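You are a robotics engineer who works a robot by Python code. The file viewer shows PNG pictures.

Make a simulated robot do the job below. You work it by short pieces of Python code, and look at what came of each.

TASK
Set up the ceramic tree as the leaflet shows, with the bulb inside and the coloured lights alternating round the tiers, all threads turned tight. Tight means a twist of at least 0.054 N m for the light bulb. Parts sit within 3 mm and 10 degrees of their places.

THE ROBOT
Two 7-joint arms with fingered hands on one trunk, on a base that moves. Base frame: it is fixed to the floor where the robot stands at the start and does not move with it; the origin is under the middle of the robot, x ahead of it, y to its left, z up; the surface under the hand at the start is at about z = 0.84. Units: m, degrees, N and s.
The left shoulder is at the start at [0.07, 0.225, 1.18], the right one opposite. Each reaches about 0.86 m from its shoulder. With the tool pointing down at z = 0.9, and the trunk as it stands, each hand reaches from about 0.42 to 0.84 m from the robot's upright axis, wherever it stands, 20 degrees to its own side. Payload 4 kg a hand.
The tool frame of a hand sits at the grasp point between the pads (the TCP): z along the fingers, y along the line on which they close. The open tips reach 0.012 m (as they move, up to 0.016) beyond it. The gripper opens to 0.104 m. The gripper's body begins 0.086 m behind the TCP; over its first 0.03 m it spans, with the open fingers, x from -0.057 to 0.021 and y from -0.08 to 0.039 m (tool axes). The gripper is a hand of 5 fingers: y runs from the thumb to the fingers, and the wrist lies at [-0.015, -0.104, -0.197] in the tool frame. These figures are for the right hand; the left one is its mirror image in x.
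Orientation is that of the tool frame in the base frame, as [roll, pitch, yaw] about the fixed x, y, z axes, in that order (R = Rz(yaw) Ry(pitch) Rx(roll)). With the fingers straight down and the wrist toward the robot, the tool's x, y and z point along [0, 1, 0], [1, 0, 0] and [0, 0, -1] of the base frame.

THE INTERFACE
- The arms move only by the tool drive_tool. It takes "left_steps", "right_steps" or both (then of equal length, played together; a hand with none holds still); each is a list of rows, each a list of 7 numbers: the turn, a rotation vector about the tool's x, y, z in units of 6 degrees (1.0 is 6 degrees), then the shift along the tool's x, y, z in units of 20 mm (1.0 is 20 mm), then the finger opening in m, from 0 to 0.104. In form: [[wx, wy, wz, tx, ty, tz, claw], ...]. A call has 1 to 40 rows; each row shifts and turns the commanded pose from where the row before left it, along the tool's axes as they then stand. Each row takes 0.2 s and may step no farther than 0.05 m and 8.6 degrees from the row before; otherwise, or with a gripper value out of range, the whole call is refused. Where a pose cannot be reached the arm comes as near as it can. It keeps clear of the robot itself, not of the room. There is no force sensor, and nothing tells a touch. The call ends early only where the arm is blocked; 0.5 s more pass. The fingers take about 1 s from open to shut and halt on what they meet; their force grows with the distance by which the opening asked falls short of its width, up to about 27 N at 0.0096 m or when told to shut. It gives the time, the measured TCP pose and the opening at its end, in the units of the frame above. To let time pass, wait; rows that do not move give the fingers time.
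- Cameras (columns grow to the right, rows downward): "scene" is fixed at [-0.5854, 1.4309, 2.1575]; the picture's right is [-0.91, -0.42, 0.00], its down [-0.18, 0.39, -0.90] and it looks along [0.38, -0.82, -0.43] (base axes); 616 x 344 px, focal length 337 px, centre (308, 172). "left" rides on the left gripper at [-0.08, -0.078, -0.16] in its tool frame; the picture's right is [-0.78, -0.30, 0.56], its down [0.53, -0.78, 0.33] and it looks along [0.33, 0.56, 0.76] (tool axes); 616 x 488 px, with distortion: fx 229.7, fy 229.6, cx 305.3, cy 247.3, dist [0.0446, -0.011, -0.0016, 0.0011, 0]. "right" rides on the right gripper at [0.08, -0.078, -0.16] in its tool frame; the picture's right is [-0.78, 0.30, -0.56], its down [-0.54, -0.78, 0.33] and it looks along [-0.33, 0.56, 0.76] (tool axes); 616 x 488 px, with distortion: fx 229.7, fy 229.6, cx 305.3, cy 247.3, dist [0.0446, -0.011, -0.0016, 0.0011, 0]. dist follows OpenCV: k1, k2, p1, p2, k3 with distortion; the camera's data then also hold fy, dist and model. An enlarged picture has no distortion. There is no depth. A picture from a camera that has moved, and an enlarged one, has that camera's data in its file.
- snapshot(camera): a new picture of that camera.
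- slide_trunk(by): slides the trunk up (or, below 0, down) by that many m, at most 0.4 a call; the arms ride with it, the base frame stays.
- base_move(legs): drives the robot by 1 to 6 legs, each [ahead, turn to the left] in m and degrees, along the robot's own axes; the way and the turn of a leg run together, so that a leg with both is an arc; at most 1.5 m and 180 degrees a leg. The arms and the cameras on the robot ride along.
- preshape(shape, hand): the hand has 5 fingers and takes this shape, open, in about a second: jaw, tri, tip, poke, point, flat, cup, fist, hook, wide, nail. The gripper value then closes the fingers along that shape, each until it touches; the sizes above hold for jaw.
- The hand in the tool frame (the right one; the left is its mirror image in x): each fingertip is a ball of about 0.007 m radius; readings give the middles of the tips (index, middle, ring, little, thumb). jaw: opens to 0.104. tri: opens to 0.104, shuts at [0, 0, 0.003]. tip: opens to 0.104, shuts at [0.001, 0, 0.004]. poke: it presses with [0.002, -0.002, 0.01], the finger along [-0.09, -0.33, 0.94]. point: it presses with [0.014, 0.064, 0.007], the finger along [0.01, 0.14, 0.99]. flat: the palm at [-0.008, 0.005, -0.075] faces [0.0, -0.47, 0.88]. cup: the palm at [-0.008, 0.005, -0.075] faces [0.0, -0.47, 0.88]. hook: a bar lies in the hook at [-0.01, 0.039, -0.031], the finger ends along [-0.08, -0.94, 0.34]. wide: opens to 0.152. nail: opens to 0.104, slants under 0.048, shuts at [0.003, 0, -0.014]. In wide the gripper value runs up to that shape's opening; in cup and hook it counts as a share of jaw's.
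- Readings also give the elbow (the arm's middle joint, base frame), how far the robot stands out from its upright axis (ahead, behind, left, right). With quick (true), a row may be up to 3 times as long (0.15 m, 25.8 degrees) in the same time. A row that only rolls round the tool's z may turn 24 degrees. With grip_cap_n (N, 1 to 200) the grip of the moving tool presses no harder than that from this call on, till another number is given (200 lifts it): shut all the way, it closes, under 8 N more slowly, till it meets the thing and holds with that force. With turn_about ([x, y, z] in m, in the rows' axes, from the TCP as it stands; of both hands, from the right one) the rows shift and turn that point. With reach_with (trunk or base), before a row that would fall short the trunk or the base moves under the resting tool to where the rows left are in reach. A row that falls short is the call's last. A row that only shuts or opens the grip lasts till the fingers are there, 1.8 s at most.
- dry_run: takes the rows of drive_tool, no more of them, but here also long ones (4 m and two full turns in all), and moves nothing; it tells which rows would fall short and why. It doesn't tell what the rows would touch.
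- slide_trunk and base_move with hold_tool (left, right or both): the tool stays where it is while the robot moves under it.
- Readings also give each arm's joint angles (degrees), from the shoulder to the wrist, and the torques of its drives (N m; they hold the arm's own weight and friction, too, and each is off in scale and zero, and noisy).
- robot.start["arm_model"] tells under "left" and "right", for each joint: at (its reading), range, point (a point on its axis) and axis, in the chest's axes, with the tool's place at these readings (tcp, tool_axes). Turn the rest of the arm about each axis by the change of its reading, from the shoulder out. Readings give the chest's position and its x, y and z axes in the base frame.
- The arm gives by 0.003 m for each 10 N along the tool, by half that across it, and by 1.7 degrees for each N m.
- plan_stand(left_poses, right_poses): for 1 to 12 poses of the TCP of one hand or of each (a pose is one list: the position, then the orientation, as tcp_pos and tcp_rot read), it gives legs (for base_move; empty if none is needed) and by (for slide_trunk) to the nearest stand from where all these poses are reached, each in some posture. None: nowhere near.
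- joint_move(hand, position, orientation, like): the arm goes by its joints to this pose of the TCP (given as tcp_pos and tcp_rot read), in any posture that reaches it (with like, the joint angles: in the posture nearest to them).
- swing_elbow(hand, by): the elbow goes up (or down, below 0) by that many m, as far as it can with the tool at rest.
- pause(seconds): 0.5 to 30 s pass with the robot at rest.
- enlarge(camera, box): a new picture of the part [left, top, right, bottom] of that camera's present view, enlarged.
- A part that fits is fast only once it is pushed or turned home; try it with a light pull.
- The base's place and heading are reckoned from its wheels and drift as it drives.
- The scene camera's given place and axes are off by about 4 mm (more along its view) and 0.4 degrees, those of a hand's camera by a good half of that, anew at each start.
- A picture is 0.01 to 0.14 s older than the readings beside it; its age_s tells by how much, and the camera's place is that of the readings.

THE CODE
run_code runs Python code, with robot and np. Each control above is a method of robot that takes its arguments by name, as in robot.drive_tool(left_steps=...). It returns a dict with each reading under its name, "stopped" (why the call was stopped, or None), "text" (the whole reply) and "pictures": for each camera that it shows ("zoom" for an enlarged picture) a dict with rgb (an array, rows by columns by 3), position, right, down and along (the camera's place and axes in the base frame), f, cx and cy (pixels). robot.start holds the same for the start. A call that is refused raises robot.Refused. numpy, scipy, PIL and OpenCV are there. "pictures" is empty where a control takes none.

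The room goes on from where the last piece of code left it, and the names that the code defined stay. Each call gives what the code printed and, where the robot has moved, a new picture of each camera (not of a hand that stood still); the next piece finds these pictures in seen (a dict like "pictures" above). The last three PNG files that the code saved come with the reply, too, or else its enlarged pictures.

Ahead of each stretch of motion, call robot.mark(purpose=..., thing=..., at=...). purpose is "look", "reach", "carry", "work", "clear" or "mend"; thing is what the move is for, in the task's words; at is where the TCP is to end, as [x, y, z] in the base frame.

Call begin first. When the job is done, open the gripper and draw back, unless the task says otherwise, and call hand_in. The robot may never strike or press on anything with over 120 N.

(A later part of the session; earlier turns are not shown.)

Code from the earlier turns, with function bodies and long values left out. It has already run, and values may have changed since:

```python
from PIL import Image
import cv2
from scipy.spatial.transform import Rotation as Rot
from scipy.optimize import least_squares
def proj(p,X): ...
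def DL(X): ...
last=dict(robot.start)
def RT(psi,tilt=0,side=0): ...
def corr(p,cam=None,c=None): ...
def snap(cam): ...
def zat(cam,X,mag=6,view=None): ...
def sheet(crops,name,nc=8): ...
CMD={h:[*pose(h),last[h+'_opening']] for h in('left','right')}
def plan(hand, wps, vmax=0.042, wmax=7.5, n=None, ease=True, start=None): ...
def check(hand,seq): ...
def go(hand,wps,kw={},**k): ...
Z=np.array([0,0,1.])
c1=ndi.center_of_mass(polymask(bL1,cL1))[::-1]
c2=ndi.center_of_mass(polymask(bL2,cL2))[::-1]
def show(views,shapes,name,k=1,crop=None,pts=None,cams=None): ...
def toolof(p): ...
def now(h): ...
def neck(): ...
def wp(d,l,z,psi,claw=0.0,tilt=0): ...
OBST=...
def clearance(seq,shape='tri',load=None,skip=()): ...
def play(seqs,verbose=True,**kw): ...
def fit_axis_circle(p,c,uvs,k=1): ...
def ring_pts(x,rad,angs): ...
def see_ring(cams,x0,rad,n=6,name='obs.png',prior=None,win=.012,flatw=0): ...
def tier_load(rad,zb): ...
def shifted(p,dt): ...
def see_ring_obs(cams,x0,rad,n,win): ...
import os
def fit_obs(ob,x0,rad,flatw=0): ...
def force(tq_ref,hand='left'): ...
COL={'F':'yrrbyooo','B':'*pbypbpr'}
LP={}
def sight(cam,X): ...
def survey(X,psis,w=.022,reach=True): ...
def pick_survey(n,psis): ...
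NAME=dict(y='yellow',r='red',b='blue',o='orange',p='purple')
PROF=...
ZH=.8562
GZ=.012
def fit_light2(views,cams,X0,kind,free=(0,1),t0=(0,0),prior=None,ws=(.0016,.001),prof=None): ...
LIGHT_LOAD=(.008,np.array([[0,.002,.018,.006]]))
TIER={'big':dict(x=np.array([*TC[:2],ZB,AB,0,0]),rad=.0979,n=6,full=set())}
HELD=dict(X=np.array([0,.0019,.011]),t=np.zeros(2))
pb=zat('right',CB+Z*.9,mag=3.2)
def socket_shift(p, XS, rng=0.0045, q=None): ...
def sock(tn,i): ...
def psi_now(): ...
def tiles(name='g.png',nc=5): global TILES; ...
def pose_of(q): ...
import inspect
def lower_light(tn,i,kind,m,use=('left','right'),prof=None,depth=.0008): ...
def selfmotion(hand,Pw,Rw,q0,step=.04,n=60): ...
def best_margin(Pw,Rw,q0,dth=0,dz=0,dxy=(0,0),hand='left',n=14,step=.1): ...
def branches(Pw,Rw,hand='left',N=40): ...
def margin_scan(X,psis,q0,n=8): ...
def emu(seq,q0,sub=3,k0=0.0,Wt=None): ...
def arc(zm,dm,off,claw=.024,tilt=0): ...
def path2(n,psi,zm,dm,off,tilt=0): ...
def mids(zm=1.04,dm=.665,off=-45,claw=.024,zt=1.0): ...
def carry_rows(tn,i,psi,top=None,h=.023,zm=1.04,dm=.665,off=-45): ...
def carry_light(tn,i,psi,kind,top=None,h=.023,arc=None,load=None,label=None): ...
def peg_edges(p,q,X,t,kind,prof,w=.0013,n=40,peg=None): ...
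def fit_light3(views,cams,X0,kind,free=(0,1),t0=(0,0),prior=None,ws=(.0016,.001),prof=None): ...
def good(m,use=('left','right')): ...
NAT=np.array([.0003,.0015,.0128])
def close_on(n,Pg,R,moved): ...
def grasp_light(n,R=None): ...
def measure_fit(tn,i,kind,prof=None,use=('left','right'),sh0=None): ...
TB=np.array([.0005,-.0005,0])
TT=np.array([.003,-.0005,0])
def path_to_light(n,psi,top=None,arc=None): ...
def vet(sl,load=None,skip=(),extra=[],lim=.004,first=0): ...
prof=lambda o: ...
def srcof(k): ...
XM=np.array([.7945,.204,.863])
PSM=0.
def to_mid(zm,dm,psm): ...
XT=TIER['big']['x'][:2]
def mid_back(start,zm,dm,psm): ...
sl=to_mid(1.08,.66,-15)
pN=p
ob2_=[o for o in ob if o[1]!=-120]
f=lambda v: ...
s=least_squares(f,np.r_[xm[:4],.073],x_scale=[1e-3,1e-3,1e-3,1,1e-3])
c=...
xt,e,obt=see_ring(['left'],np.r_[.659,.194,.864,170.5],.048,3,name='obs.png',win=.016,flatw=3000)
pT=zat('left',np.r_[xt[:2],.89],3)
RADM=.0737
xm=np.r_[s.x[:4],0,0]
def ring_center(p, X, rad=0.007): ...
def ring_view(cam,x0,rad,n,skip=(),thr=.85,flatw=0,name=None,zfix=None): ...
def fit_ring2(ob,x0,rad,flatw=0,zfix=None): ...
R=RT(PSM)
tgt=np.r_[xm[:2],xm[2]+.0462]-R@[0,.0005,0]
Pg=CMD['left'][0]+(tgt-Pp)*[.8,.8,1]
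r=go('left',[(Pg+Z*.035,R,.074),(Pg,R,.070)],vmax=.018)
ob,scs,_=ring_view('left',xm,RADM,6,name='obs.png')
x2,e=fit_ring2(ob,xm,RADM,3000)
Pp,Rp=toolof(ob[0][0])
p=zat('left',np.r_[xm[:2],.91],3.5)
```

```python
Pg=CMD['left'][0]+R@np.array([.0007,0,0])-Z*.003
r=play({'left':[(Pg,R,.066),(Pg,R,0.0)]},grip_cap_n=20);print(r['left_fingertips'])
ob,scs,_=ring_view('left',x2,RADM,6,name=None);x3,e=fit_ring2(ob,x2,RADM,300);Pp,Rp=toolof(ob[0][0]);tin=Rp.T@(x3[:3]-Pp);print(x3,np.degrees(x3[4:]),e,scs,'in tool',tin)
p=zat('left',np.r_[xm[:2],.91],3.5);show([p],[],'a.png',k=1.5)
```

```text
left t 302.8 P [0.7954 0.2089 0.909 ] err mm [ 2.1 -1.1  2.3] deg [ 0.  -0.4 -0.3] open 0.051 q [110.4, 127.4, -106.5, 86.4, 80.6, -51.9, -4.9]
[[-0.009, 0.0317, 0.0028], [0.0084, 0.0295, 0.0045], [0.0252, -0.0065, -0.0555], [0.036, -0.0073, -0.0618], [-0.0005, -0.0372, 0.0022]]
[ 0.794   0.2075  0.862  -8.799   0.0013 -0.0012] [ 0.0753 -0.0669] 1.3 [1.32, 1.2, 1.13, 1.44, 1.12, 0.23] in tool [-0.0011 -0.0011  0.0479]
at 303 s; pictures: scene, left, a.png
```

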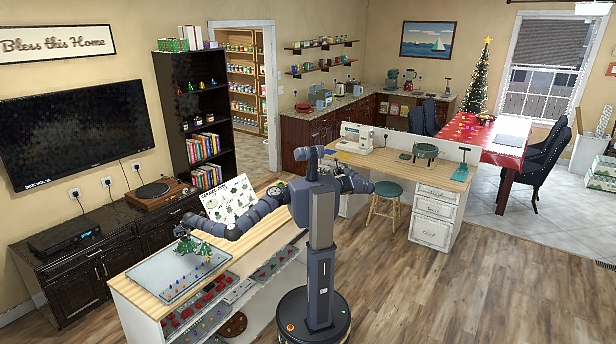

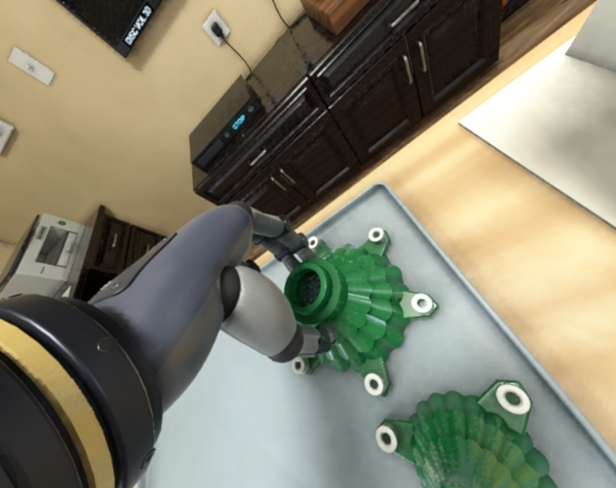

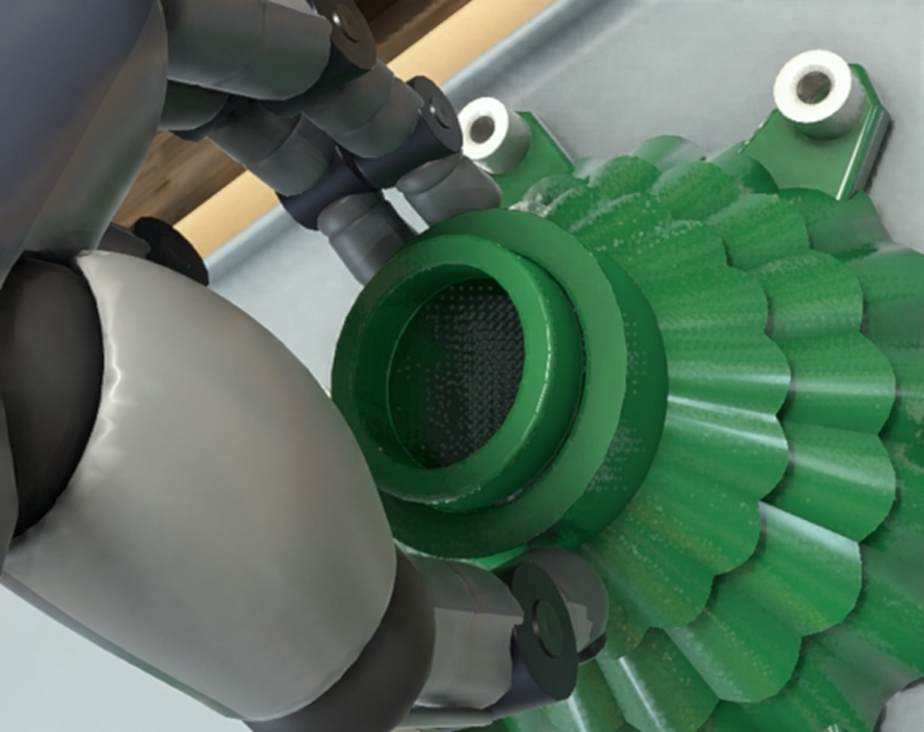

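```python
OBST.pop('mid');MID_LOAD=(.05,tier_load(.084,.068));PSP=PSM-61.8
def mid_back(start,zm,dm,psm):
    P0,R0,_=start;d0,l0,z0=DL(P0);R=RT(PSP);Pe=np.r_[XT,1.05]-R@np.r_[tin[:2],0]-[.003,-.0005,0];d,l,_=DL(Pe)
    up=[(P0+Z*h,R0,0.0) for h in(.004,.012,.026,.048,.075)]
    return up+plan('left',[wp(d0-.02,l0,1.04,PSM-2),wp(dm+.02,.22,zm,(psm+PSM)/2),wp(dm,0,zm,psm),wp(dm+.01,-.28,zm,(psm+PSP)/2),wp(d-.004,l+.012,1.085,PSP+1),(Pe,R,0.0)],start=up[-1],vmax=.036,wmax=5)
sl=mid_back(CMD['left'],1.11,.615,-42);print(len(sl),vet(sl,load=MID_LOAD,extra=[(sl[-1][0]-Z*.035,sl[-1][1],0.)],lim=.01),clearance(sl,load=MID_LOAD))
robot.mark(purpose='carry',thing='middle tier',at=[float(XT[0]),float(XT[1]),1.021])
r=play({'left':sl});print(r['left_fingertips'])
Pp,Rp=now('left');x0=np.r_[Pp+Rp@tin,x3[3]-61.8+60,0,0]
obL,scs,c1=ring_view('left',x0,RADM,6);xL,e=fit_ring2(obL,x0,RADM,30);print('L',xL,np.degrees(xL[4:]),e,scs,'in tool',Rp.T@(xL[:3]-Pp))
obR,scs,c2=ring_view('right',xL,RADM,6);xR,e=fit_ring2(obR,xL,RADM,30);print('R',xR,np.degrees(xR[4:]),e,scs)
sheet(c1+c2,'obs.png',6)
pb=zat('right',np.r_[XT,.96],3.5);show([pb],[(np.r_[XT,.9641],.0195),(np.r_[XT,.9551],.027)],'a.png',k=2)
```

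```text
Traceback (most recent call last):
  File "code179", line 6, in <module>
    sl=mid_back(CMD['left'],1.11,.615,-42);print(len(sl),vet(sl,load=MID_LOAD,extra=[(sl[-1][0]-Z*.035,sl[-1][1],0.)],lim=.01),clearance(sl,load=MID_LOAD))
                                                         ~~~^^^^^^^^^^^^^^^^^^^^^^^^^^^^^^^^^^^^^^^^^^^^^^^^^^^^^^^^^^^^^^^^^^
  File "code167", line 5, in vet
    if not c_.startswith('every') or not c2.startswith('every') or bad: raise RuntimeError(f'{c_} | {c2} | {bad}')
                                                                        ^^^^^^^^^^^^^^^^^^^^^^^^^^^^^^^^^^^^^^^^^^
RuntimeError: every row is in reach | every row is in reach | {'top': (-0.007, 0, 39)}
at 303 s; pictures: scene
```

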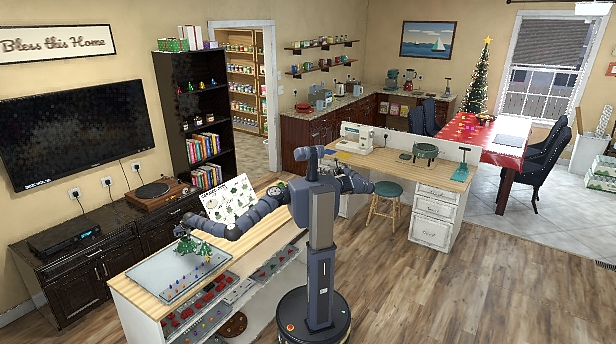

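```python
print(len(sl),vet(sl,load=MID_LOAD,extra=[(sl[-1][0]-Z*.035,sl[-1][1],0.)],lim=.01,first=4),clearance(sl[4:],load=MID_LOAD))
robot.mark(purpose='carry',thing='middle tier',at=[float(XT[0]),float(XT[1]),1.021])
r=play({'left':sl});print(r['left_fingertips'])
Pp,Rp=now('left');x0=np.r_[Pp+Rp@tin,x3[3]-61.8+60,0,0]
obL,scs,c1=ring_view('left',x0,RADM,6);xL,e=fit_ring2(obL,x0,RADM,30);print('L',xL,np.degrees(xL[4:]),e,scs,'in tool',Rp.T@(xL[:3]-Pp))
obR,scs,c2=ring_view('right',xL,RADM,6);xR,e=fit_ring2(obR,xL,RADM,30);print('R',xR,np.degrees(xR[4:]),e,scs)
sheet(c1+c2,'obs.png',6)
pb=zat('right',np.r_[XT,.96],3.5);show([pb],[(np.r_[XT,.9641],.0195),(np.r_[XT,.9551],.027)],'a.png',k=2)
```

```text
35 0.018 {'leaf': (0.06, 23, 27), 'base': (0.018, 30, 62), 'top': (0.025, 0, 39), 'big2': (0.058, 30, 35), 'big1': (0.058, 30, 32), 'big0': (0.059, 30, 29), 'big3': (0.058, 30, 38), 'big5': (0.059, 30, 26), 'big4': (0.058, 30, 41)}
left t 311.3 P [ 0.5816 -0.6073  1.0496] err mm [-0.4 -1.3 -0.4] deg [0.2 0.1 0.2] open 0.0408 q [89.5, 23.1, -78.1, 80.7, 68.1, -70.0, 33.0]
[[-0.0085, 0.0278, 0.0042], [0.0088, 0.0262, 0.0043], [0.0247, -0.0041, -0.0661], [0.037, -0.0054, -0.0699], [0.0002, -0.0328, 0.0028]]
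L [ 0.5806 -0.6056  1.0022 -8.7461  0.0187  0.0085] [1.0703 0.4842] 1.1 [0.17, 1.01, 1.52, 1.69, 1.63, 1.5] in tool [-0.0011 -0.0011  0.048 ]
R [ 0.584  -0.6046  1.0028 -8.7271  0.012   0.0027] [0.685 0.156] 0.4 [0.82, 1.0, 1.24, 0.98, 0.76, 0.09]
at 311 s; pictures: scene, left, obs.png, a.png
```

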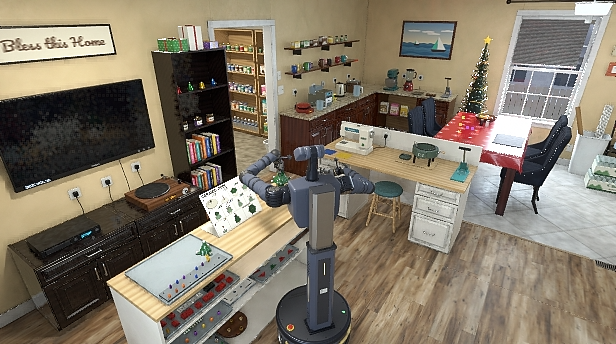

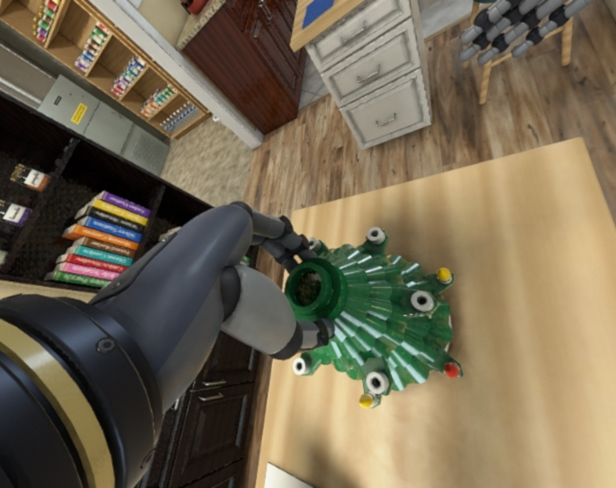

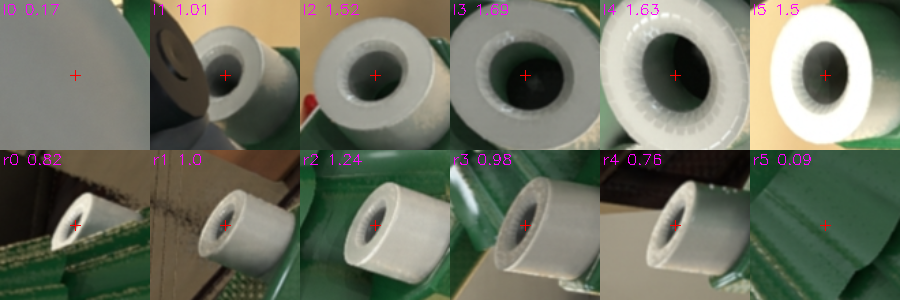

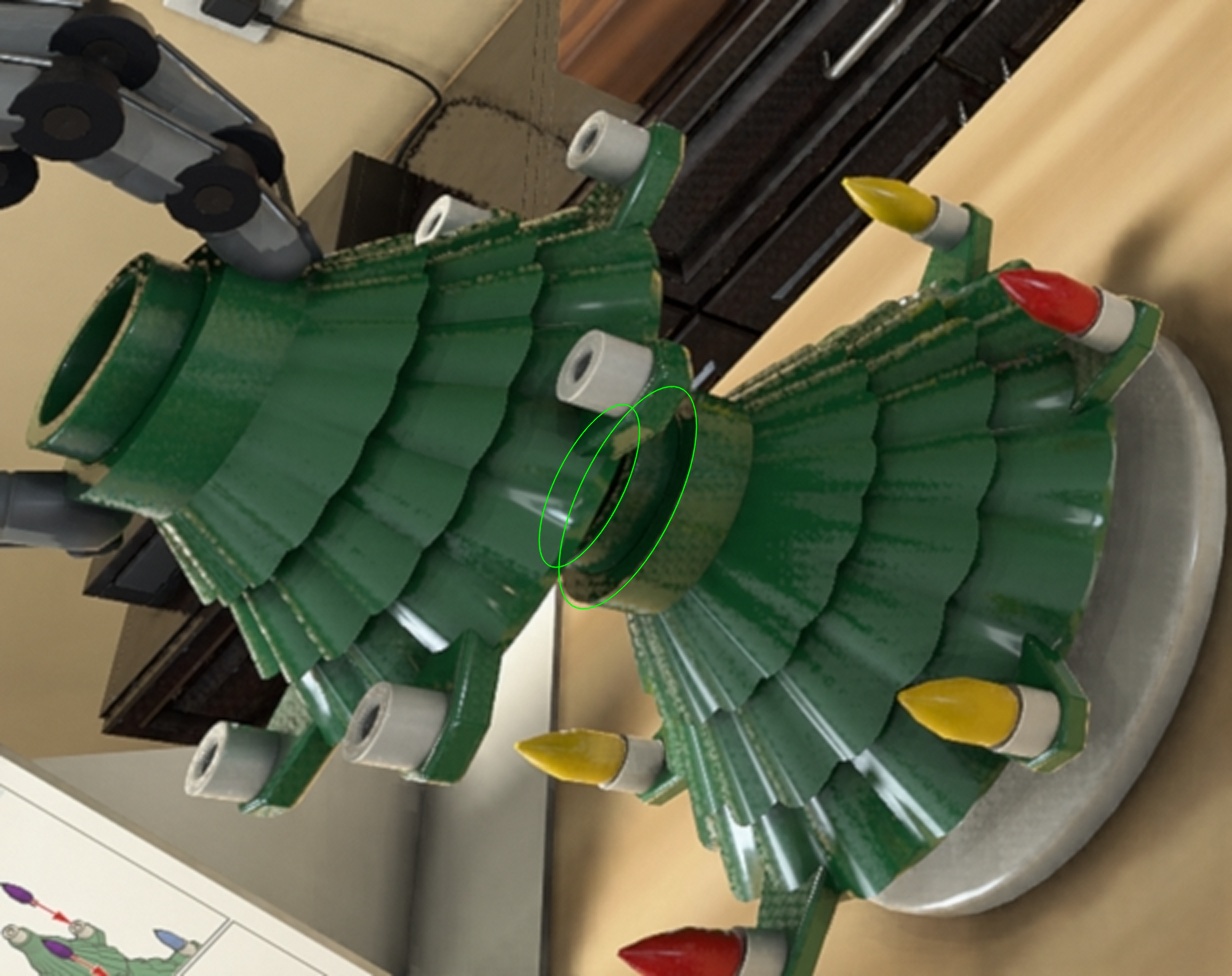

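```python
KIND={'big':'yryryr'}
def see_lights(cam,tn,idx=None):
    view=snap(cam);ob=[];crops=[]
    for i in (idx or sorted(TIER[tn]['full'])):
        X=sock(tn,i);p=zat(cam,X+Z*.012,6,view)
        if p is None: continue
        q=corr(p);y,C,g=fit_light2([p],[q],X,KIND[tn][i],free=(0,1,2),prior=[.004,.004,.001,1,1],ws=(.003,.0016,.001))
        ok_=g>.7 and len(C[0])>=26
        show([p],[(PROF,y[:3],y[3:])],'t.png',k=1,crop=(X+Z*.012,200),pts=C);c=cv2.resize(np.array(Image.open('t.png')),(150,150));os.remove('t.png');cv2.putText(c,f'{cam[0]}{i} {g} {len(C[0])}',(2,14),0,.5,(255,0,255));crops.append(c)
        if ok_: ob.append((p,X+Z*.01,proj(q,y[:3]+Z*.01)))
    return ob,crops
def joint_ring(rings,refs,x0,rad,flatw=30):
    cams=list(rings)
    def f(v):
        x=v[:6];r=[x[4:]*flatw]
        for j,c in enumerate(cams):
            sh=v[6+3*j:9+3*j];r.append(sh/.0015)
            r+=[proj(shifted(p,sh),ring_pts(x,rad,[a_])[0])-uv for p,a_,uv in rings[c]]
            r+=[proj(shifted(p,sh),X)-uv for p,X,uv in refs[c]]
        return np.concatenate(r)
    s=least_squares(f,np.r_[x0,np.zeros(3*len(cams))],x_scale=np.r_[1e-3,1e-3,1e-3,1,.01,.01,[1e-3]*3*len(cams)],loss='soft_l1')
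    return s.x[:6],{c:s.x[6+3*j:9+3*j] for j,c in enumerate(cams)},round(float(np.abs(s.fun).max()),1)
rl,c1=see_lights('left','big');rr,c2=see_lights('right','big');sheet(c1+c2,'obs.png',6)
xJ,shs,e=joint_ring({'left':obL,'right':obR},{'left':rl,'right':rr},xL,RADM);print(xJ,np.degrees(xJ[4:]),shs,e,len(rl),len(rr))
for c,o_,r_ in(('left',obL,rl),('right',obR,rr)): print(c,joint_ring({c:o_},{c:r_},xL,RADM))
Rm=Rot.from_rotvec([xJ[4],xJ[5],0]).as_matrix();print('bottom centre off',(xJ[:3]+Rm@[0,0,-.018])[:2]-XT)
```

```text
[ 0.5802 -0.6065  1.0033 -8.7824  0.0131  0.0058] [0.7488 0.3338] {'left': array([-0.0003, -0.001 ,  0.0009]), 'right': array([-0.0019, -0.0003, -0.0001])} 3.5 2 4
left (array([ 0.5805, -0.6068,  1.0018, -8.7461,  0.0187,  0.0085]), {'left': array([-0.0001, -0.0012, -0.0004])}, 2.6)
right (array([ 0.5826, -0.6043,  1.0024, -8.7271,  0.012 ,  0.0027]), {'right': array([-0.0014,  0.0003, -0.0004])}, 2.6)
bottom centre off [-0.0035 -0.0004]
at 311 s; pictures: obs.png
```

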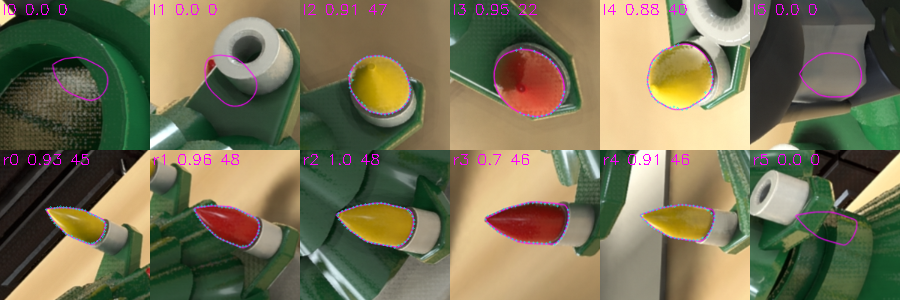

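```python
def tier_measure(x0,rad,n,ref,zb,name='obs.png',lights=True):
    Pp,Rp=now('left');x0=np.r_[Pp+Rp@tin,x0[3],0,0]
    obL,s1,c1=ring_view('left',x0,rad,n);xL,e=fit_ring2(obL,x0,rad,30)
    obR,s2,c2=ring_view('right',xL,rad,n)
    rl,c3=see_lights('left',ref);rr,c4=see_lights('right',ref)
    xJ,shs,e=joint_ring({'left':obL,'right':obR},{'left':rl,'right':rr},xL,rad)
    Rm=Rot.from_rotvec([xJ[4],xJ[5],0]).as_matrix();bot=xJ[:3]+Rm@[0,0,-zb];off=bot[:2]-TIER[ref]['x'][:2]
    print('ring',xJ[:4],'tilt',np.degrees(xJ[4:]).round(1),'in tool',np.round(Rp.T@(xL[:3]-Pp)*1e3,1),'shifts',[np.round(v*1e3,1) for v in shs.values()],e,[len(o) for o in(obL,obR,rl,rr)],'bottom off',np.round(off*1e3,1),'z',bot[2].round(4))
    if name: sheet(c1+c2+c3+c4,name,6)
    return xJ,bot,Pp+shs['left']
def tier_goal(xJ,bot,Pp,goal,ang):
    dR=Rot.from_rotvec([0,0,np.radians(ang-xJ[3])]).as_matrix()@Rot.from_rotvec([-xJ[4]*.8,-xJ[5]*.8,0]).as_matrix()
    arm=Pp-bot;return CMD['left'][0]+(goal-bot)+(dR@arm-arm),dR@CMD['left'][1]
Pp=now('left')[0]+shs['left'];bot=xJ[:3]+Rm@[0,0,-.018]
P1,R1=tier_goal(xJ,bot,Pp,np.r_[XT,.9675],-10.6)
robot.mark(purpose='work',thing='middle tier',at=[float(XT[0]),float(XT[1]),1.021])
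r=go('left',[(P1,R1,0.0)],vmax=.008,wmax=1);tq_free=np.array(last['left_joint torques'])
xJ,bot,Pp=tier_measure(np.r_[xJ[:3],-10.6],RADM,6,'big',.018)
```

```text
left t 312.4 P [ 0.5859 -0.6051  1.0317] err mm [ 0.7 -0.2 -0.5] deg [-0.  -0.1  0. ] open 0.0408 q [87.3, 24.4, -78.3, 81.8, 67.2, -67.3, 31.0]
ring [  0.5847  -0.6041   0.9863 -10.5894] tilt [-0.1 -0.1] in tool [-1.3 -1.2 47.7] shifts [array([0.3, 0.4, 0.8]), array([-1.6, -0.2,  0.1])] 3.7 [5, 4, 2, 5] bottom off [1.1 1.7] z 0.9683
at 312 s; pictures: scene, left, obs.png
```

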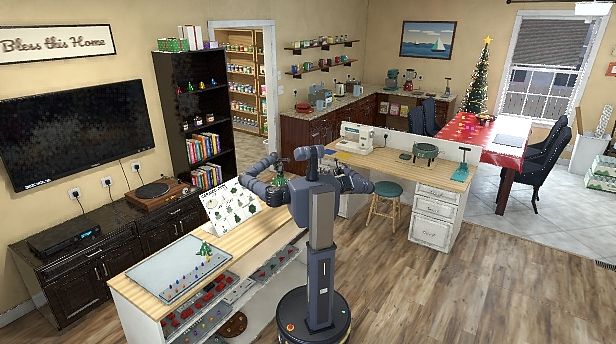

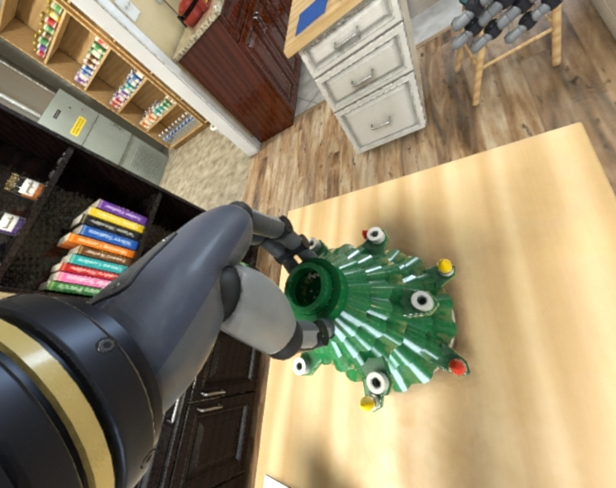

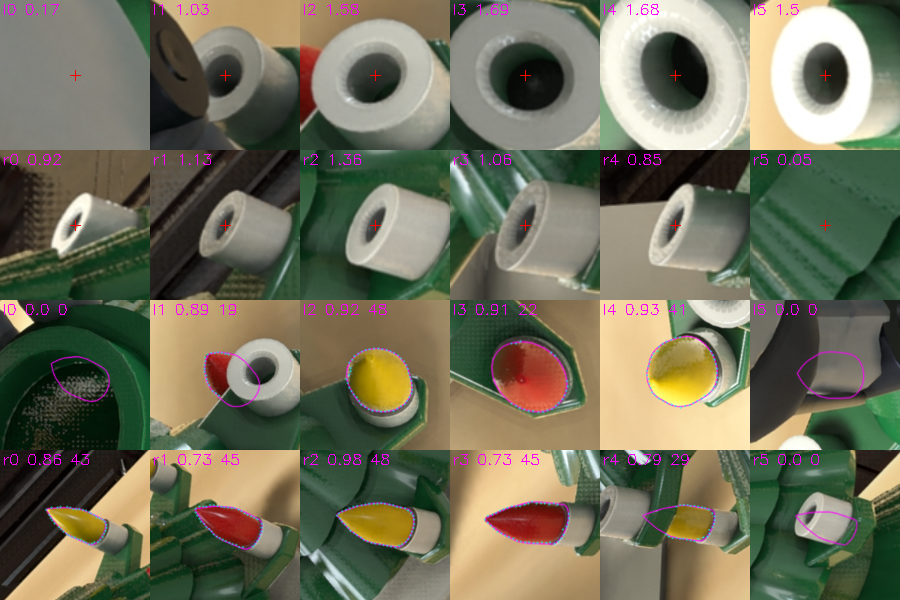

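```python
P0,R0,_=CMD['left'];dxy=np.array([-.0009,-.0013,0])
r=go('left',[(P0+dxy-Z*.002,R0,0.0),(P0+dxy-Z*.0135,R0,0.0)],vmax=.004);print('F',force(tq_free),r['left_fingertips'])
xJ,bot,Pp=tier_measure(np.r_[xJ[:3],-10.6],RADM,6,'big',.018,name=None)
pb=zat('right',np.r_[XT,.96],3.5);show([pb],[(np.r_[XT,.9551],.027)],'a.png',k=1.5)
```

```text
left t 314.0 P [ 0.5846 -0.6064  1.0194] err mm [ 0.3 -0.2  0.7] deg [-0.  -0.1  0. ] open 0.0408 q [86.4, 24.6, -79.7, 82.3, 66.3, -65.6, 31.9]
F [-0.8  2.   0.5] [[-0.0085, 0.0278, 0.0042], [0.0088, 0.0262, 0.0043], [0.0247, -0.0041, -0.0661], [0.037, -0.0054, -0.0699], [0.0002, -0.0328, 0.0028]]
ring [  0.5837  -0.6052   0.973  -10.6783] tilt [-0.4 -0.5] in tool [-1.  -0.9 47.8] shifts [array([1.3, 0.8, 0. ]), array([-0.9,  1.6,  0.7])] 3.3 [5, 5, 3, 4] bottom off [0.3 0.5] z 0.955
at 314 s; pictures: scene, left, a.png
```

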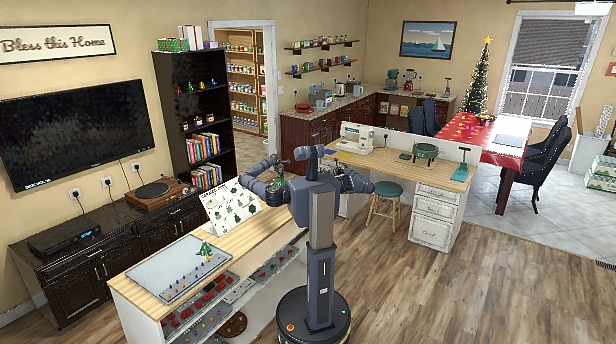

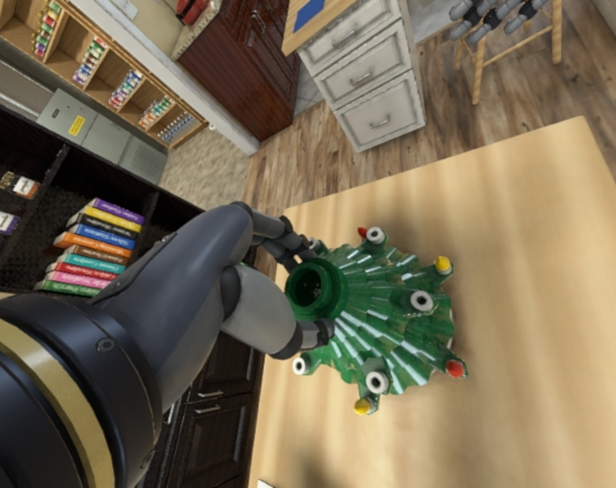

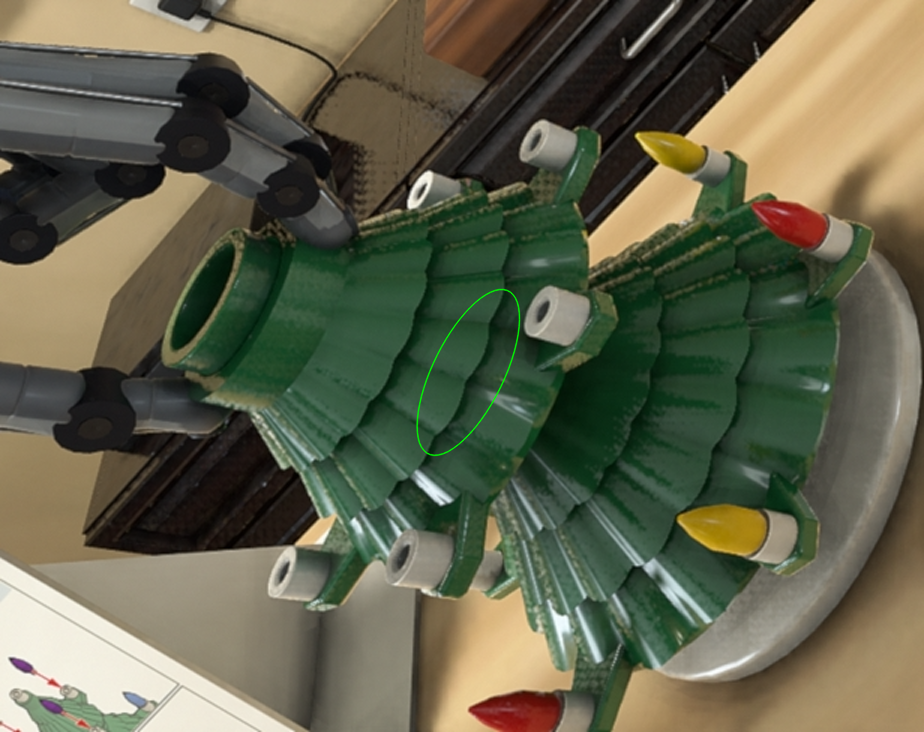

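```python
P0,R0,_=CMD['left']
r=go('left',[(P0-Z*.005,R0,0.0)],vmax=.003);print('F',force(tq_free),r['left_fingertips'])
xJ,bot,Pp=tier_measure(np.r_[xJ[:3],-10.6],RADM,6,'big',.018,name=None)
```

```text
left t 315.1 P [ 0.5852 -0.6063  1.019 ] err mm [ 0.9 -0.1  5.3] deg [-0.2 -0.2  0.1] open 0.0408 q [86.2, 24.5, -79.7, 81.9, 66.1, -65.3, 31.7]
F [-1.   0.9 -6.1] [[-0.0085, 0.0278, 0.0042], [0.0088, 0.0262, 0.0043], [0.0247, -0.0041, -0.0661], [0.037, -0.0054, -0.0699], [0.0002, -0.0328, 0.0028]]
ring [  0.584   -0.6054   0.972  -10.7424] tilt [-0.   0.2] in tool [-1.4 -1.5 47.3] shifts [array([0.4, 0.6, 0.1]), array([-1.3, -0.7, -0.7])] 4.7 [5, 5, 3, 3] bottom off [0.3 0.4] z 0.954
at 315 s; pictures: scene, 2119_zoom.png, 2120_zoom.png, 2121_zoom.png
```

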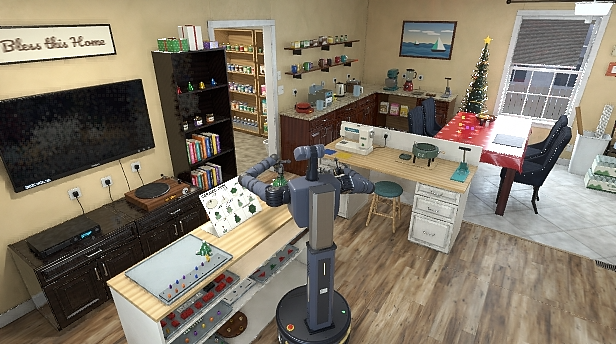

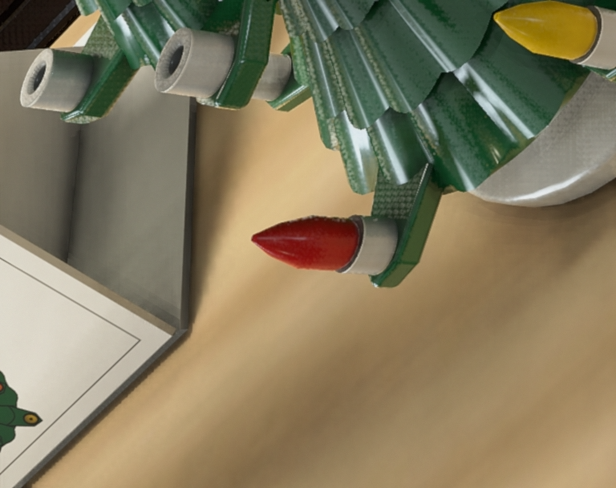

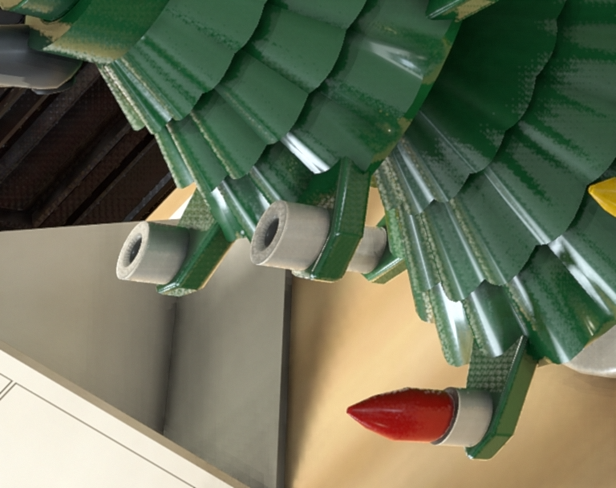

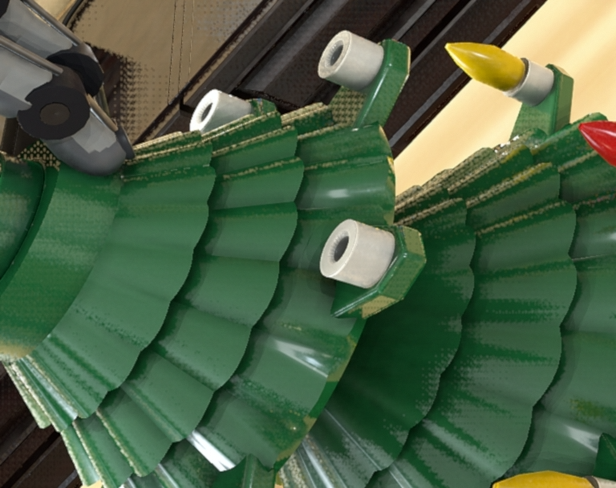

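```python
TIER['mid']=dict(x=np.array([.5839,-.6055,.9725,-10.7,0,0]),rad=RADM,n=6,full=set());KIND['mid']='obobob'
zr=.9725
OBST['base']=(np.array([.5837,-.6057,0]),[(0,zr+.058),(.0195,zr+.058),(.0195,zr+.049),(.027,zr+.049),(.027,zr+.035),(.064,zr-.012),(.064,zr-.018),(.0275,zr-.018),(.0275,.9411),(.088,.8865),(.088,.8805),(.084,.84)])
pb=zat('right',np.r_[XT,.99],4.5)
show([pb],[([(zr+.035,.027),(zr-.012,.064),(zr-.018,.064)],np.r_[TIER['mid']['x'][:2],0],np.zeros(2)),(np.r_[TIER['mid']['x'][:2],zr+.049],.027),(np.r_[TIER['mid']['x'][:2],zr+.058],.0195)],'a.png',k=2)
```

```text
at 315 s; pictures: a.png
```

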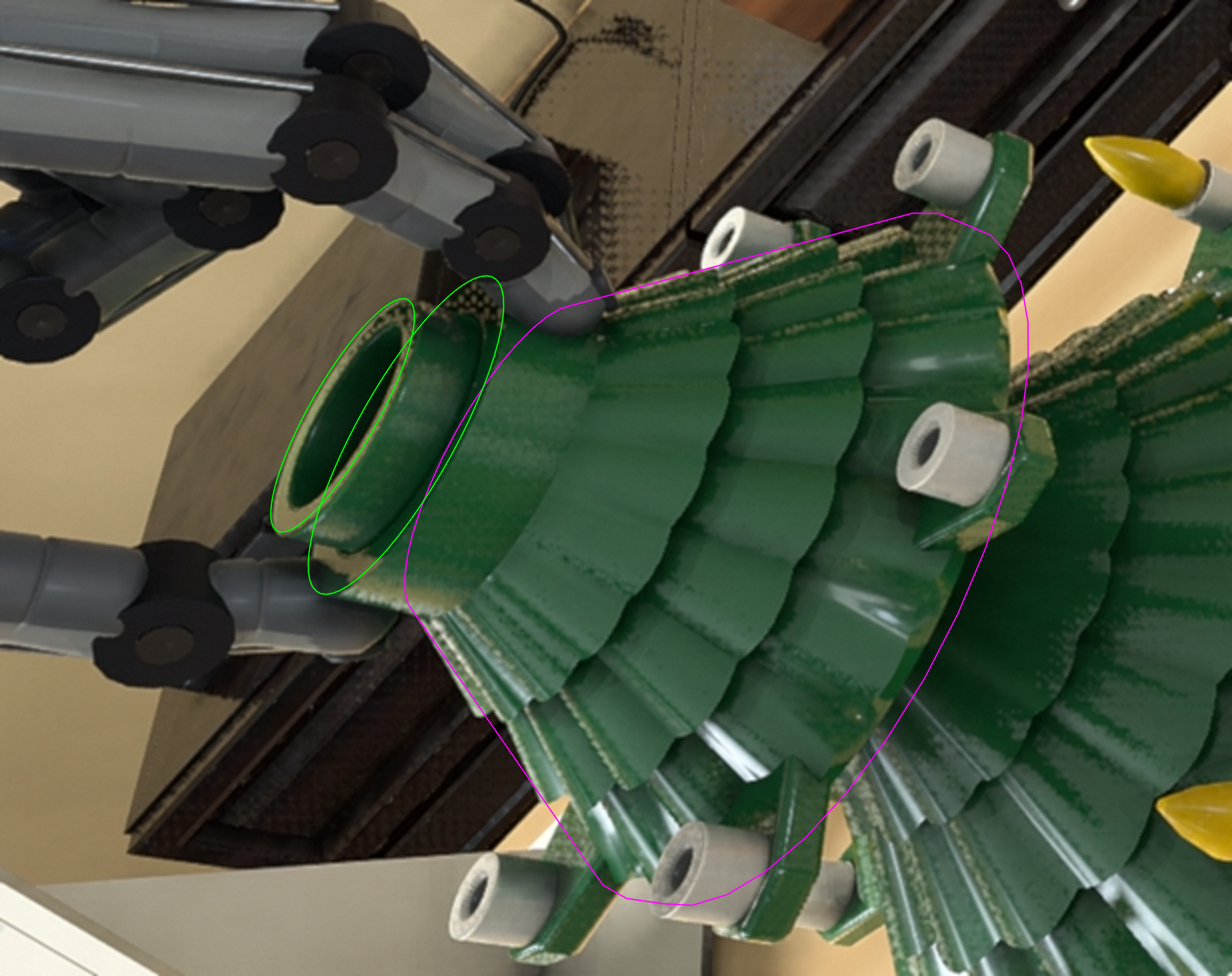

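```python
OBST['base']=(np.array([.5837,-.6057,0]),[(0,zr+.058),(.0195,zr+.058),(.0195,zr+.049),(.027,zr+.049),(.027,zr+.036),(.039,zr+.021),(.061,zr-.012),(.061,zr-.018),(.0275,zr-.018),(.0275,.9411),(.088,.8865),(.088,.8805),(.084,.84)])
qTr=np.array(last['left_joint angles']);camR=corr(zat('right',np.r_[XT,1.]))['position']
psis=[-140,-125,-110,-95,-80,-65,-50,-35,-20,-5,10,25,40]
for i in range(6):
    X=sock('mid',i);print(i,KIND['mid'][i],round(-10.7-60*i+9.5),'R vis',round(sight(camR,X+Z*.002)*1e3),survey(X,psis,reach=False))
    print('      ',margin_scan(X+Z*.014,psis[6::-1],qTr,n=8)[0],'|',margin_scan(X+Z*.014,psis[7:],qTr,n=8)[0])
for n in ['F3','F5','F6','F7','B2','B5']: pick_survey(n,[0,10,20,30,40,50,60])
```

```text
0 o -1 R vis 5 -140:-1/23 -125:2/22 -110:5/21 -95:9/20 -80:14/20 -65:11/17 -50:7/14 -35:4/16 -20:2/20 -5:1/20 10:1/21 25:3/22 40:6/23
       -50:44(j2) -65:45(j2) -80:44(j2) -95:41(j2) -110:28(j4) -125:-99(j5) -140:-99(j5) | -35:42(j2) -20:38(j2) -5:32(j2) 10:26(j2) 25:18(j2) 40:-99(j2)
1 b -61 R vis 21 -140:13/20 -125:11/17 -110:7/14 -95:4/15 -80:2/19 -65:1/20 -50:1/21 -35:3/21 -20:5/22 -5:9/23 10:12/24 25:6/25 40:-3/26
       -50:33(j2) -65:34(j2) -80:33(j2) -95:29(j2) -110:-99(j4) -125:-99(j4) -140:-99(j4) | -35:30(j2) -20:25(j2) -5:19(j2) 10:9(j2) 25:-99(j2) 40:-99(j2)
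2 o -121 R vis 26 -140:2/19 -125:1/20 -110:1/20 -95:3/21 -80:5/22 -65:9/23 -50:12/24 -35:6/25 -20:-3/25 -5:-4/26 10:-5/26 25:-4/26 40:-4/26
       -50:34(j2) -65:36(j2) -80:37(j2) -95:36(j2) -110:32(j2) -125:26(j2) -140:-99(j4) | -35:30(j2) -20:25(j2) -5:20(j2) 10:13(j2) 25:5(j2) 40:-99(j2)
3 b -181 R vis 24 -140:5/22 -125:9/23 -110:12/24 -95:6/25 -80:-3/26 -65:-4/26 -50:-5/26 -35:-3/26 -20:-4/26 -5:-3/25 10:-4/25 25:-3/24 40:-1/23
       -50:44(j2) -65:47(j2) -80:49(j2) -95:48(j2) -110:47(j2) -125:43(j2) -140:38(j2) | -35:39(j2) -20:34(j2) -5:28(j6) 10:23(j2) 25:18(j2) 40:12(j2)
4 o -241 R vis 18 -140:-2/26 -125:-4/26 -110:-4/26 -95:-3/26 -80:-4/26 -65:-2/25 -50:-4/25 -35:-3/24 -20:-1/23 -5:2/22 10:5/21 25:9/20 40:14/20
       -50:42(j4) -65:44(j4) -80:47(j4) -95:53(j4) -110:57(j6) -125:48(j6) -140:40(j5) | -35:42(j4) -20:38(j6) -5:32(j3) 10:29(j6) 25:24(j6) 40:20(j6)
5 b -301 R vis -15 -140:-4/26 -125:-2/26 -110:-4/25 -95:-3/24 -80:-1/23 -65:2/22 -50:6/21 -35:10/20 -20:14/20 -5:11/17 10:7/15 25:4/16 40:2/20
       -50:54(j3) -65:57(j4) -80:58(j2) -95:57(j2) -110:51(j6) -125:42(j6) -140:31(j6) | -35:48(j6) -20:40(j3) -5:36(j6) 10:30(j3) 25:26(j6) 40:21(j6)
F3 0:23 10:22 20:22 30:22 40:24 50:22 60:22
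F5 0:10 10:8 20:7 30:8 40:8 50:4 60:1
F6 0:10 10:8 20:7 30:8 40:8 50:4 60:1
F7 0:23 10:27 20:25 30:22 40:19 50:16 60:13
B2 0:23 10:27 20:25 30:22 40:19 50:16 60:13
B5 0:15 10:16 20:17 30:12 40:8 50:4 60:1
at 315 s; pictures: 2126_zoom.png
```

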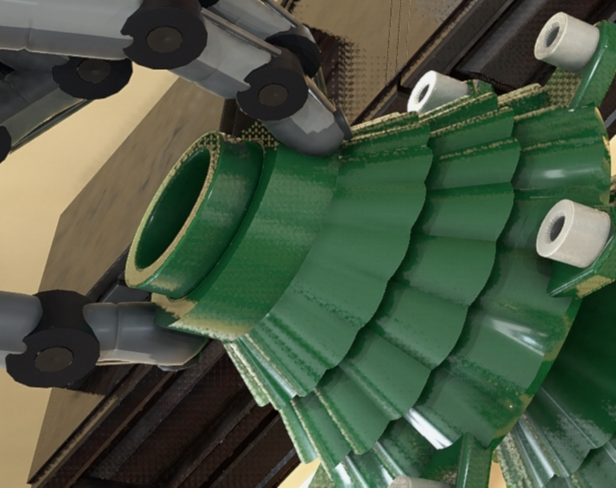

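```python
P0,R0,_=CMD['left']
robot.mark(purpose='clear',thing='middle tier',at=[float(XT[0]),float(XT[1]),1.07])
r=play({'left':[(P0+Z*.005,R0,0.0),(P0+Z*.005,R0,0.074)]})
def tier_check(tn,ref,name='obs.png'):
    T=TIER[tn];sk=tuple(T['full'])
    obL,s1,c1=ring_view('left',T['x'],T['rad'],T['n'],skip=sk);obR,s2,c2=ring_view('right',T['x'],T['rad'],T['n'],skip=sk)
    rl,c3=see_lights('left',ref);rr,c4=see_lights('right',ref)
    xJ,shs,e=joint_ring({'left':obL,'right':obR},{'left':rl,'right':rr},T['x'],T['rad'])
    print(tn,xJ[:4],'tilt',np.degrees(xJ[4:]).round(1),'shifts',[np.round(v*1e3,1) for v in shs.values()],e,[len(o) for o in(obL,obR,rl,rr)])
    if name: sheet(c1+c2+c3+c4,name,6)
    return xJ
xJ=tier_check('mid','big',None)
TILES=[]
def light_rows(n,psi,arc,top,first=None):
    P0,R0,_=CMD['left'];d0,l0,z0=DL(P0);ps0=psi_now();X=LP[n]-TB-RT(psi)@[NAT[0],NAT[1],0];d,l,_=DL(X);zt=max(z0+.06,top)
    w=(first or [(P0+Z*.03,R0,.024)])+[wp(d0-.004,l0+.012,zt,ps0+(-55-ps0)*.12,.024 if first is None else first[-1][2])]+mids(claw=.024,zt=zt,**arc)+[wp(d+(.03 if l>.37 else .01),l-.035 if l>.42 else l-.005,ZH+GZ+.085,psi-4,.024),(X+Z*(GZ+.024),RT(psi),.024)]
    sl=plan('left',w)
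    return sl if len(sl)<40 else plan('left',w,vmax=.046,wmax=8.3)
HIGH=[dict(zm=1.07,dm=.665,off=-20),dict(zm=1.07,dm=.665,off=-35),dict(zm=1.09,dm=.675,off=-20),dict(zm=1.05,dm=.665,off=-45)]
LOW=[dict(zm=.98,dm=.655,off=-50),dict(zm=.98,dm=.655,off=-35),dict(zm=.975,dm=.66,off=-60),dict(zm=.97,dm=.655,off=-45),dict(zm=.99,dm=.67,off=-45)]
for arc_ in HIGH+LOW[:2]:
    sl=light_rows('F7',35,arc_,1.075,first=[(CMD['left'][0]+Z*.035,R0,.07)]);o=emu(sl,np.array(last['left_joint angles']))
    print(arc_,len(sl),check('left',sl)[:60],o[-1][0].round(0),{k:v[0] for k,v in clearance(sl[1:-2]).items() if v[0]<.04})
```

```text
left t 317.5 P [ 0.5851 -0.6061  1.0192] err mm [0.8 0.1 0.5] deg [-0.  -0.1  0. ] open 0.0743 q [86.9, 24.4, -79.2, 81.9, 66.7, -66.3, 31.5]
mid [  0.5839  -0.6054   0.9721 -10.6345] tilt [-0.1  0.2] shifts [array([-0. , -1. , -0.7]), array([-1.5, -0.5, -0.4])] 3.2 [4, 5, 3, 3]
{'zm': 1.07, 'dm': 0.665, 'off': -20} 33 every row is in reach [120. 137. -69.  38.  66. -66. -39.] {'base': 0.032}
{'zm': 1.07, 'dm': 0.665, 'off': -35} 34 every row is in reach [119. 137. -69.  38.  67. -65. -39.] {'base': 0.032}
{'zm': 1.09, 'dm': 0.675, 'off': -20} 33 every row is in reach [117. 138. -73.  38.  72. -64. -38.] {'base': 0.032}
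{'zm': 1.05, 'dm': 0.665, 'off': -45} 34 every row is in reach [121. 137. -67.  38.  64. -67. -40.] {'base': 0.032}
{'zm': 0.98, 'dm': 0.655, 'off': -50} 35 every row is in reach [126. 135. -57.  38.  52. -71. -42.] {'base': 0.031}
{'zm': 0.98, 'dm': 0.655, 'off': -35} 34 every row is in reach [127. 135. -56.  38.  50. -71. -43.] {'base': 0.032}
at 318 s; pictures: scene, left, 2153_zoom.png, 2154_zoom.png, 2155_zoom.png
```

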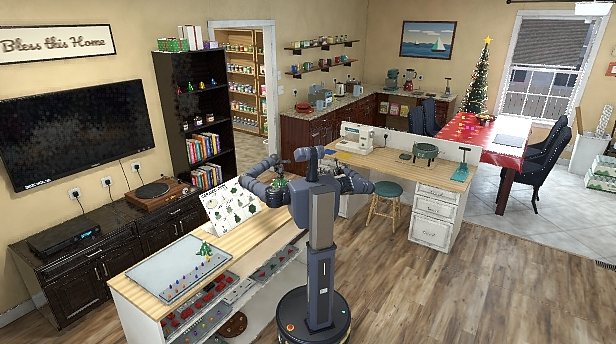

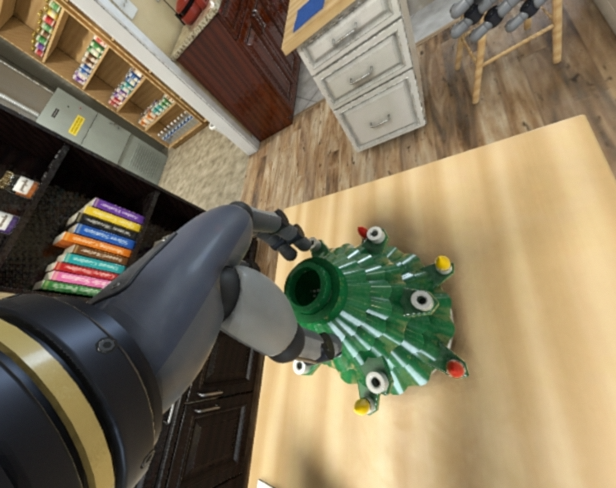

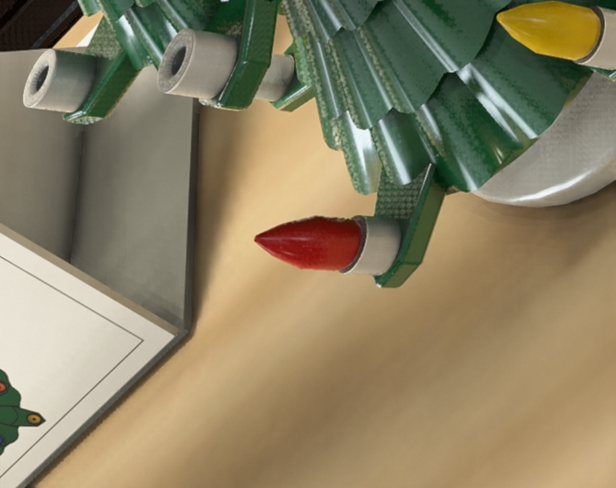

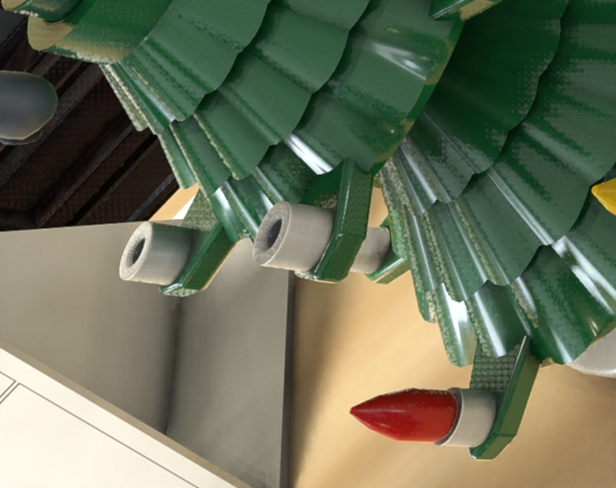

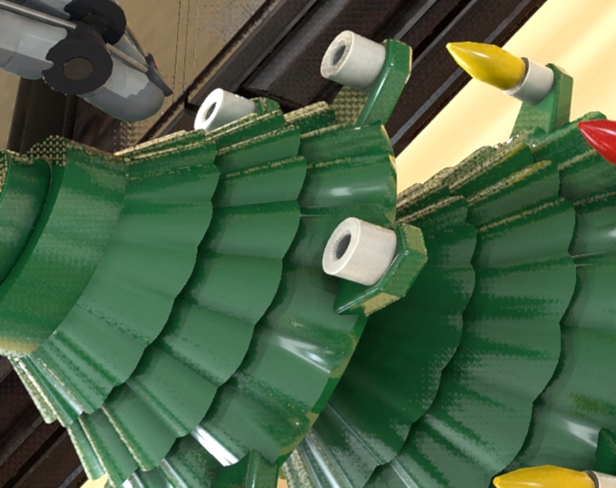

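```python
TIER['mid']['x']=np.array([.5839,-.6054,.9722,-10.65,0,0])
def pick_light(n,psi,top,arcs,first=None):
    k=COL[n[0]][int(n[1])];errs=[]
    for arc_ in arcs:
        sl=light_rows(n,psi,arc_,top,first)
        try: vet(sl,extra=[(sl[-1][0]-Z*.027,sl[-1][1],.024)],lim=.002,first=1 if first else 0);break
        except RuntimeError as e: errs.append(str(e)[:200])
    else: raise RuntimeError(errs)
    print(' arc',arc_,len(sl))
    robot.mark(purpose='reach',thing=NAME[k]+' light',at=[float(v) for v in LP[n]+Z*GZ]);play({'left':sl})
    return grasp_light(n)
def carry_rows(tn,i,psi,top=None,h=.023,zm=1.04,dm=.665,off=-45):
    XS=sock(tn,i);P0,R0,_=CMD['left'];up=[(P0+Z*z,R0,0.0) for z in(.003,.009,.018)]
    d0,l0,z0=DL(P0);ps0=psi_now();R=RT(psi);Pe=XS+Z*h-R@HELD['X']-TT;d,l,z=DL(Pe);zt=max(z+.055,top or 1.005)
    wl=[(P0+Z*.04,R0,0.0),wp(d0+.03,l0-.04 if l0>.42 else l0-.005,z0+.09,ps0-4,0.0)]+mids(zm=zm,dm=dm,off=off,claw=0.0,zt=zt)[::-1]+[wp(d-.004,l+.012,zt,psi+(-55-psi)*.06,0.0),(Pe+Z*.02,R,0.0),(Pe,R,0.0)]
    sl=up+plan('left',wl,start=up[-1])
    return sl if len(sl)<40 else up+plan('left',wl,start=up[-1],vmax=.046,wmax=8.3)
def carry_light(tn,i,psi,kind,top,arcs,h=.023,load=None,label=None):
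    XS=sock(tn,i);errs=[]
    for arc_ in arcs:
        sl=carry_rows(tn,i,psi,top,h,**arc_);Pe,R,_=sl[-1]
        try: vet(sl,load=load or LIGHT_LOAD,extra=[(Pe-Z*(h+.002),R,0.0)],first=3,lim=.006);break
        except RuntimeError as e: errs.append(str(e)[:200])
    else: raise RuntimeError(errs)
    print(' arc',arc_,len(sl))
    robot.mark(purpose='carry',thing=label or NAME[kind]+' light',at=[float(v) for v in XS+Z*GZ]);play({'left':sl})
exec(inspect.getsource(lower_light).replace("if foot<.003 or k==1","if foot<.0045 or k==1").replace("(foot-.001)","(foot-.0025)").replace("foot>.0035","foot>.0048"))
TB=np.array([-.001,.001,0]);TT=np.array([.002,-.0005,0])
pick_light('F7',40,1.075,HIGH,first=[(CMD['left'][0]+Z*.035,CMD['left'][1],.07)])
carry_light('mid',2,-53,'o',1.085,HIGH)
m=measure_fit('mid',2,'o');tiles()
```

```text
arc {'zm': 1.07, 'dm': 0.665, 'off': -20} 33
left t 324.7 P [0.5775 0.5592 0.8961] err mm [1.3 0.8 3.9] deg [-0.1 -0.3  0.1] open 0.0238 q [119.7, 139.0, -71.5, 42.6, 64.6, -64.2, -30.5]
Traceback (most recent call last):
  File "code188", line 11, in pick_light
    return grasp_light(n)
  File "code159", line 11, in grasp_light
    R0=CMD['left'][1];R=R0 if R is None else R;off=see_light(n);Pg=CMD['left'][0]+R0@off-R@NAT
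                                                   ~~~~~~~~~^^^
  File "code121", line 21, in see_light
    k=COL[n[0]][int(n[1])];p=zat('left',LP[n]+Z*.012);Pp,Rp=toolof(p)
                                                            ~~~~~~^^^
  File "code45", line 8, in toolof
    t,Mr=MNT[p['cam']];R=camR(p)@Mr.T;return p['position']-R@t,R
                         ~~~~^^^
TypeError: 'numpy.ndarray' object is not callable
at 325 s; pictures: scene, left, 2167_zoom.png
```

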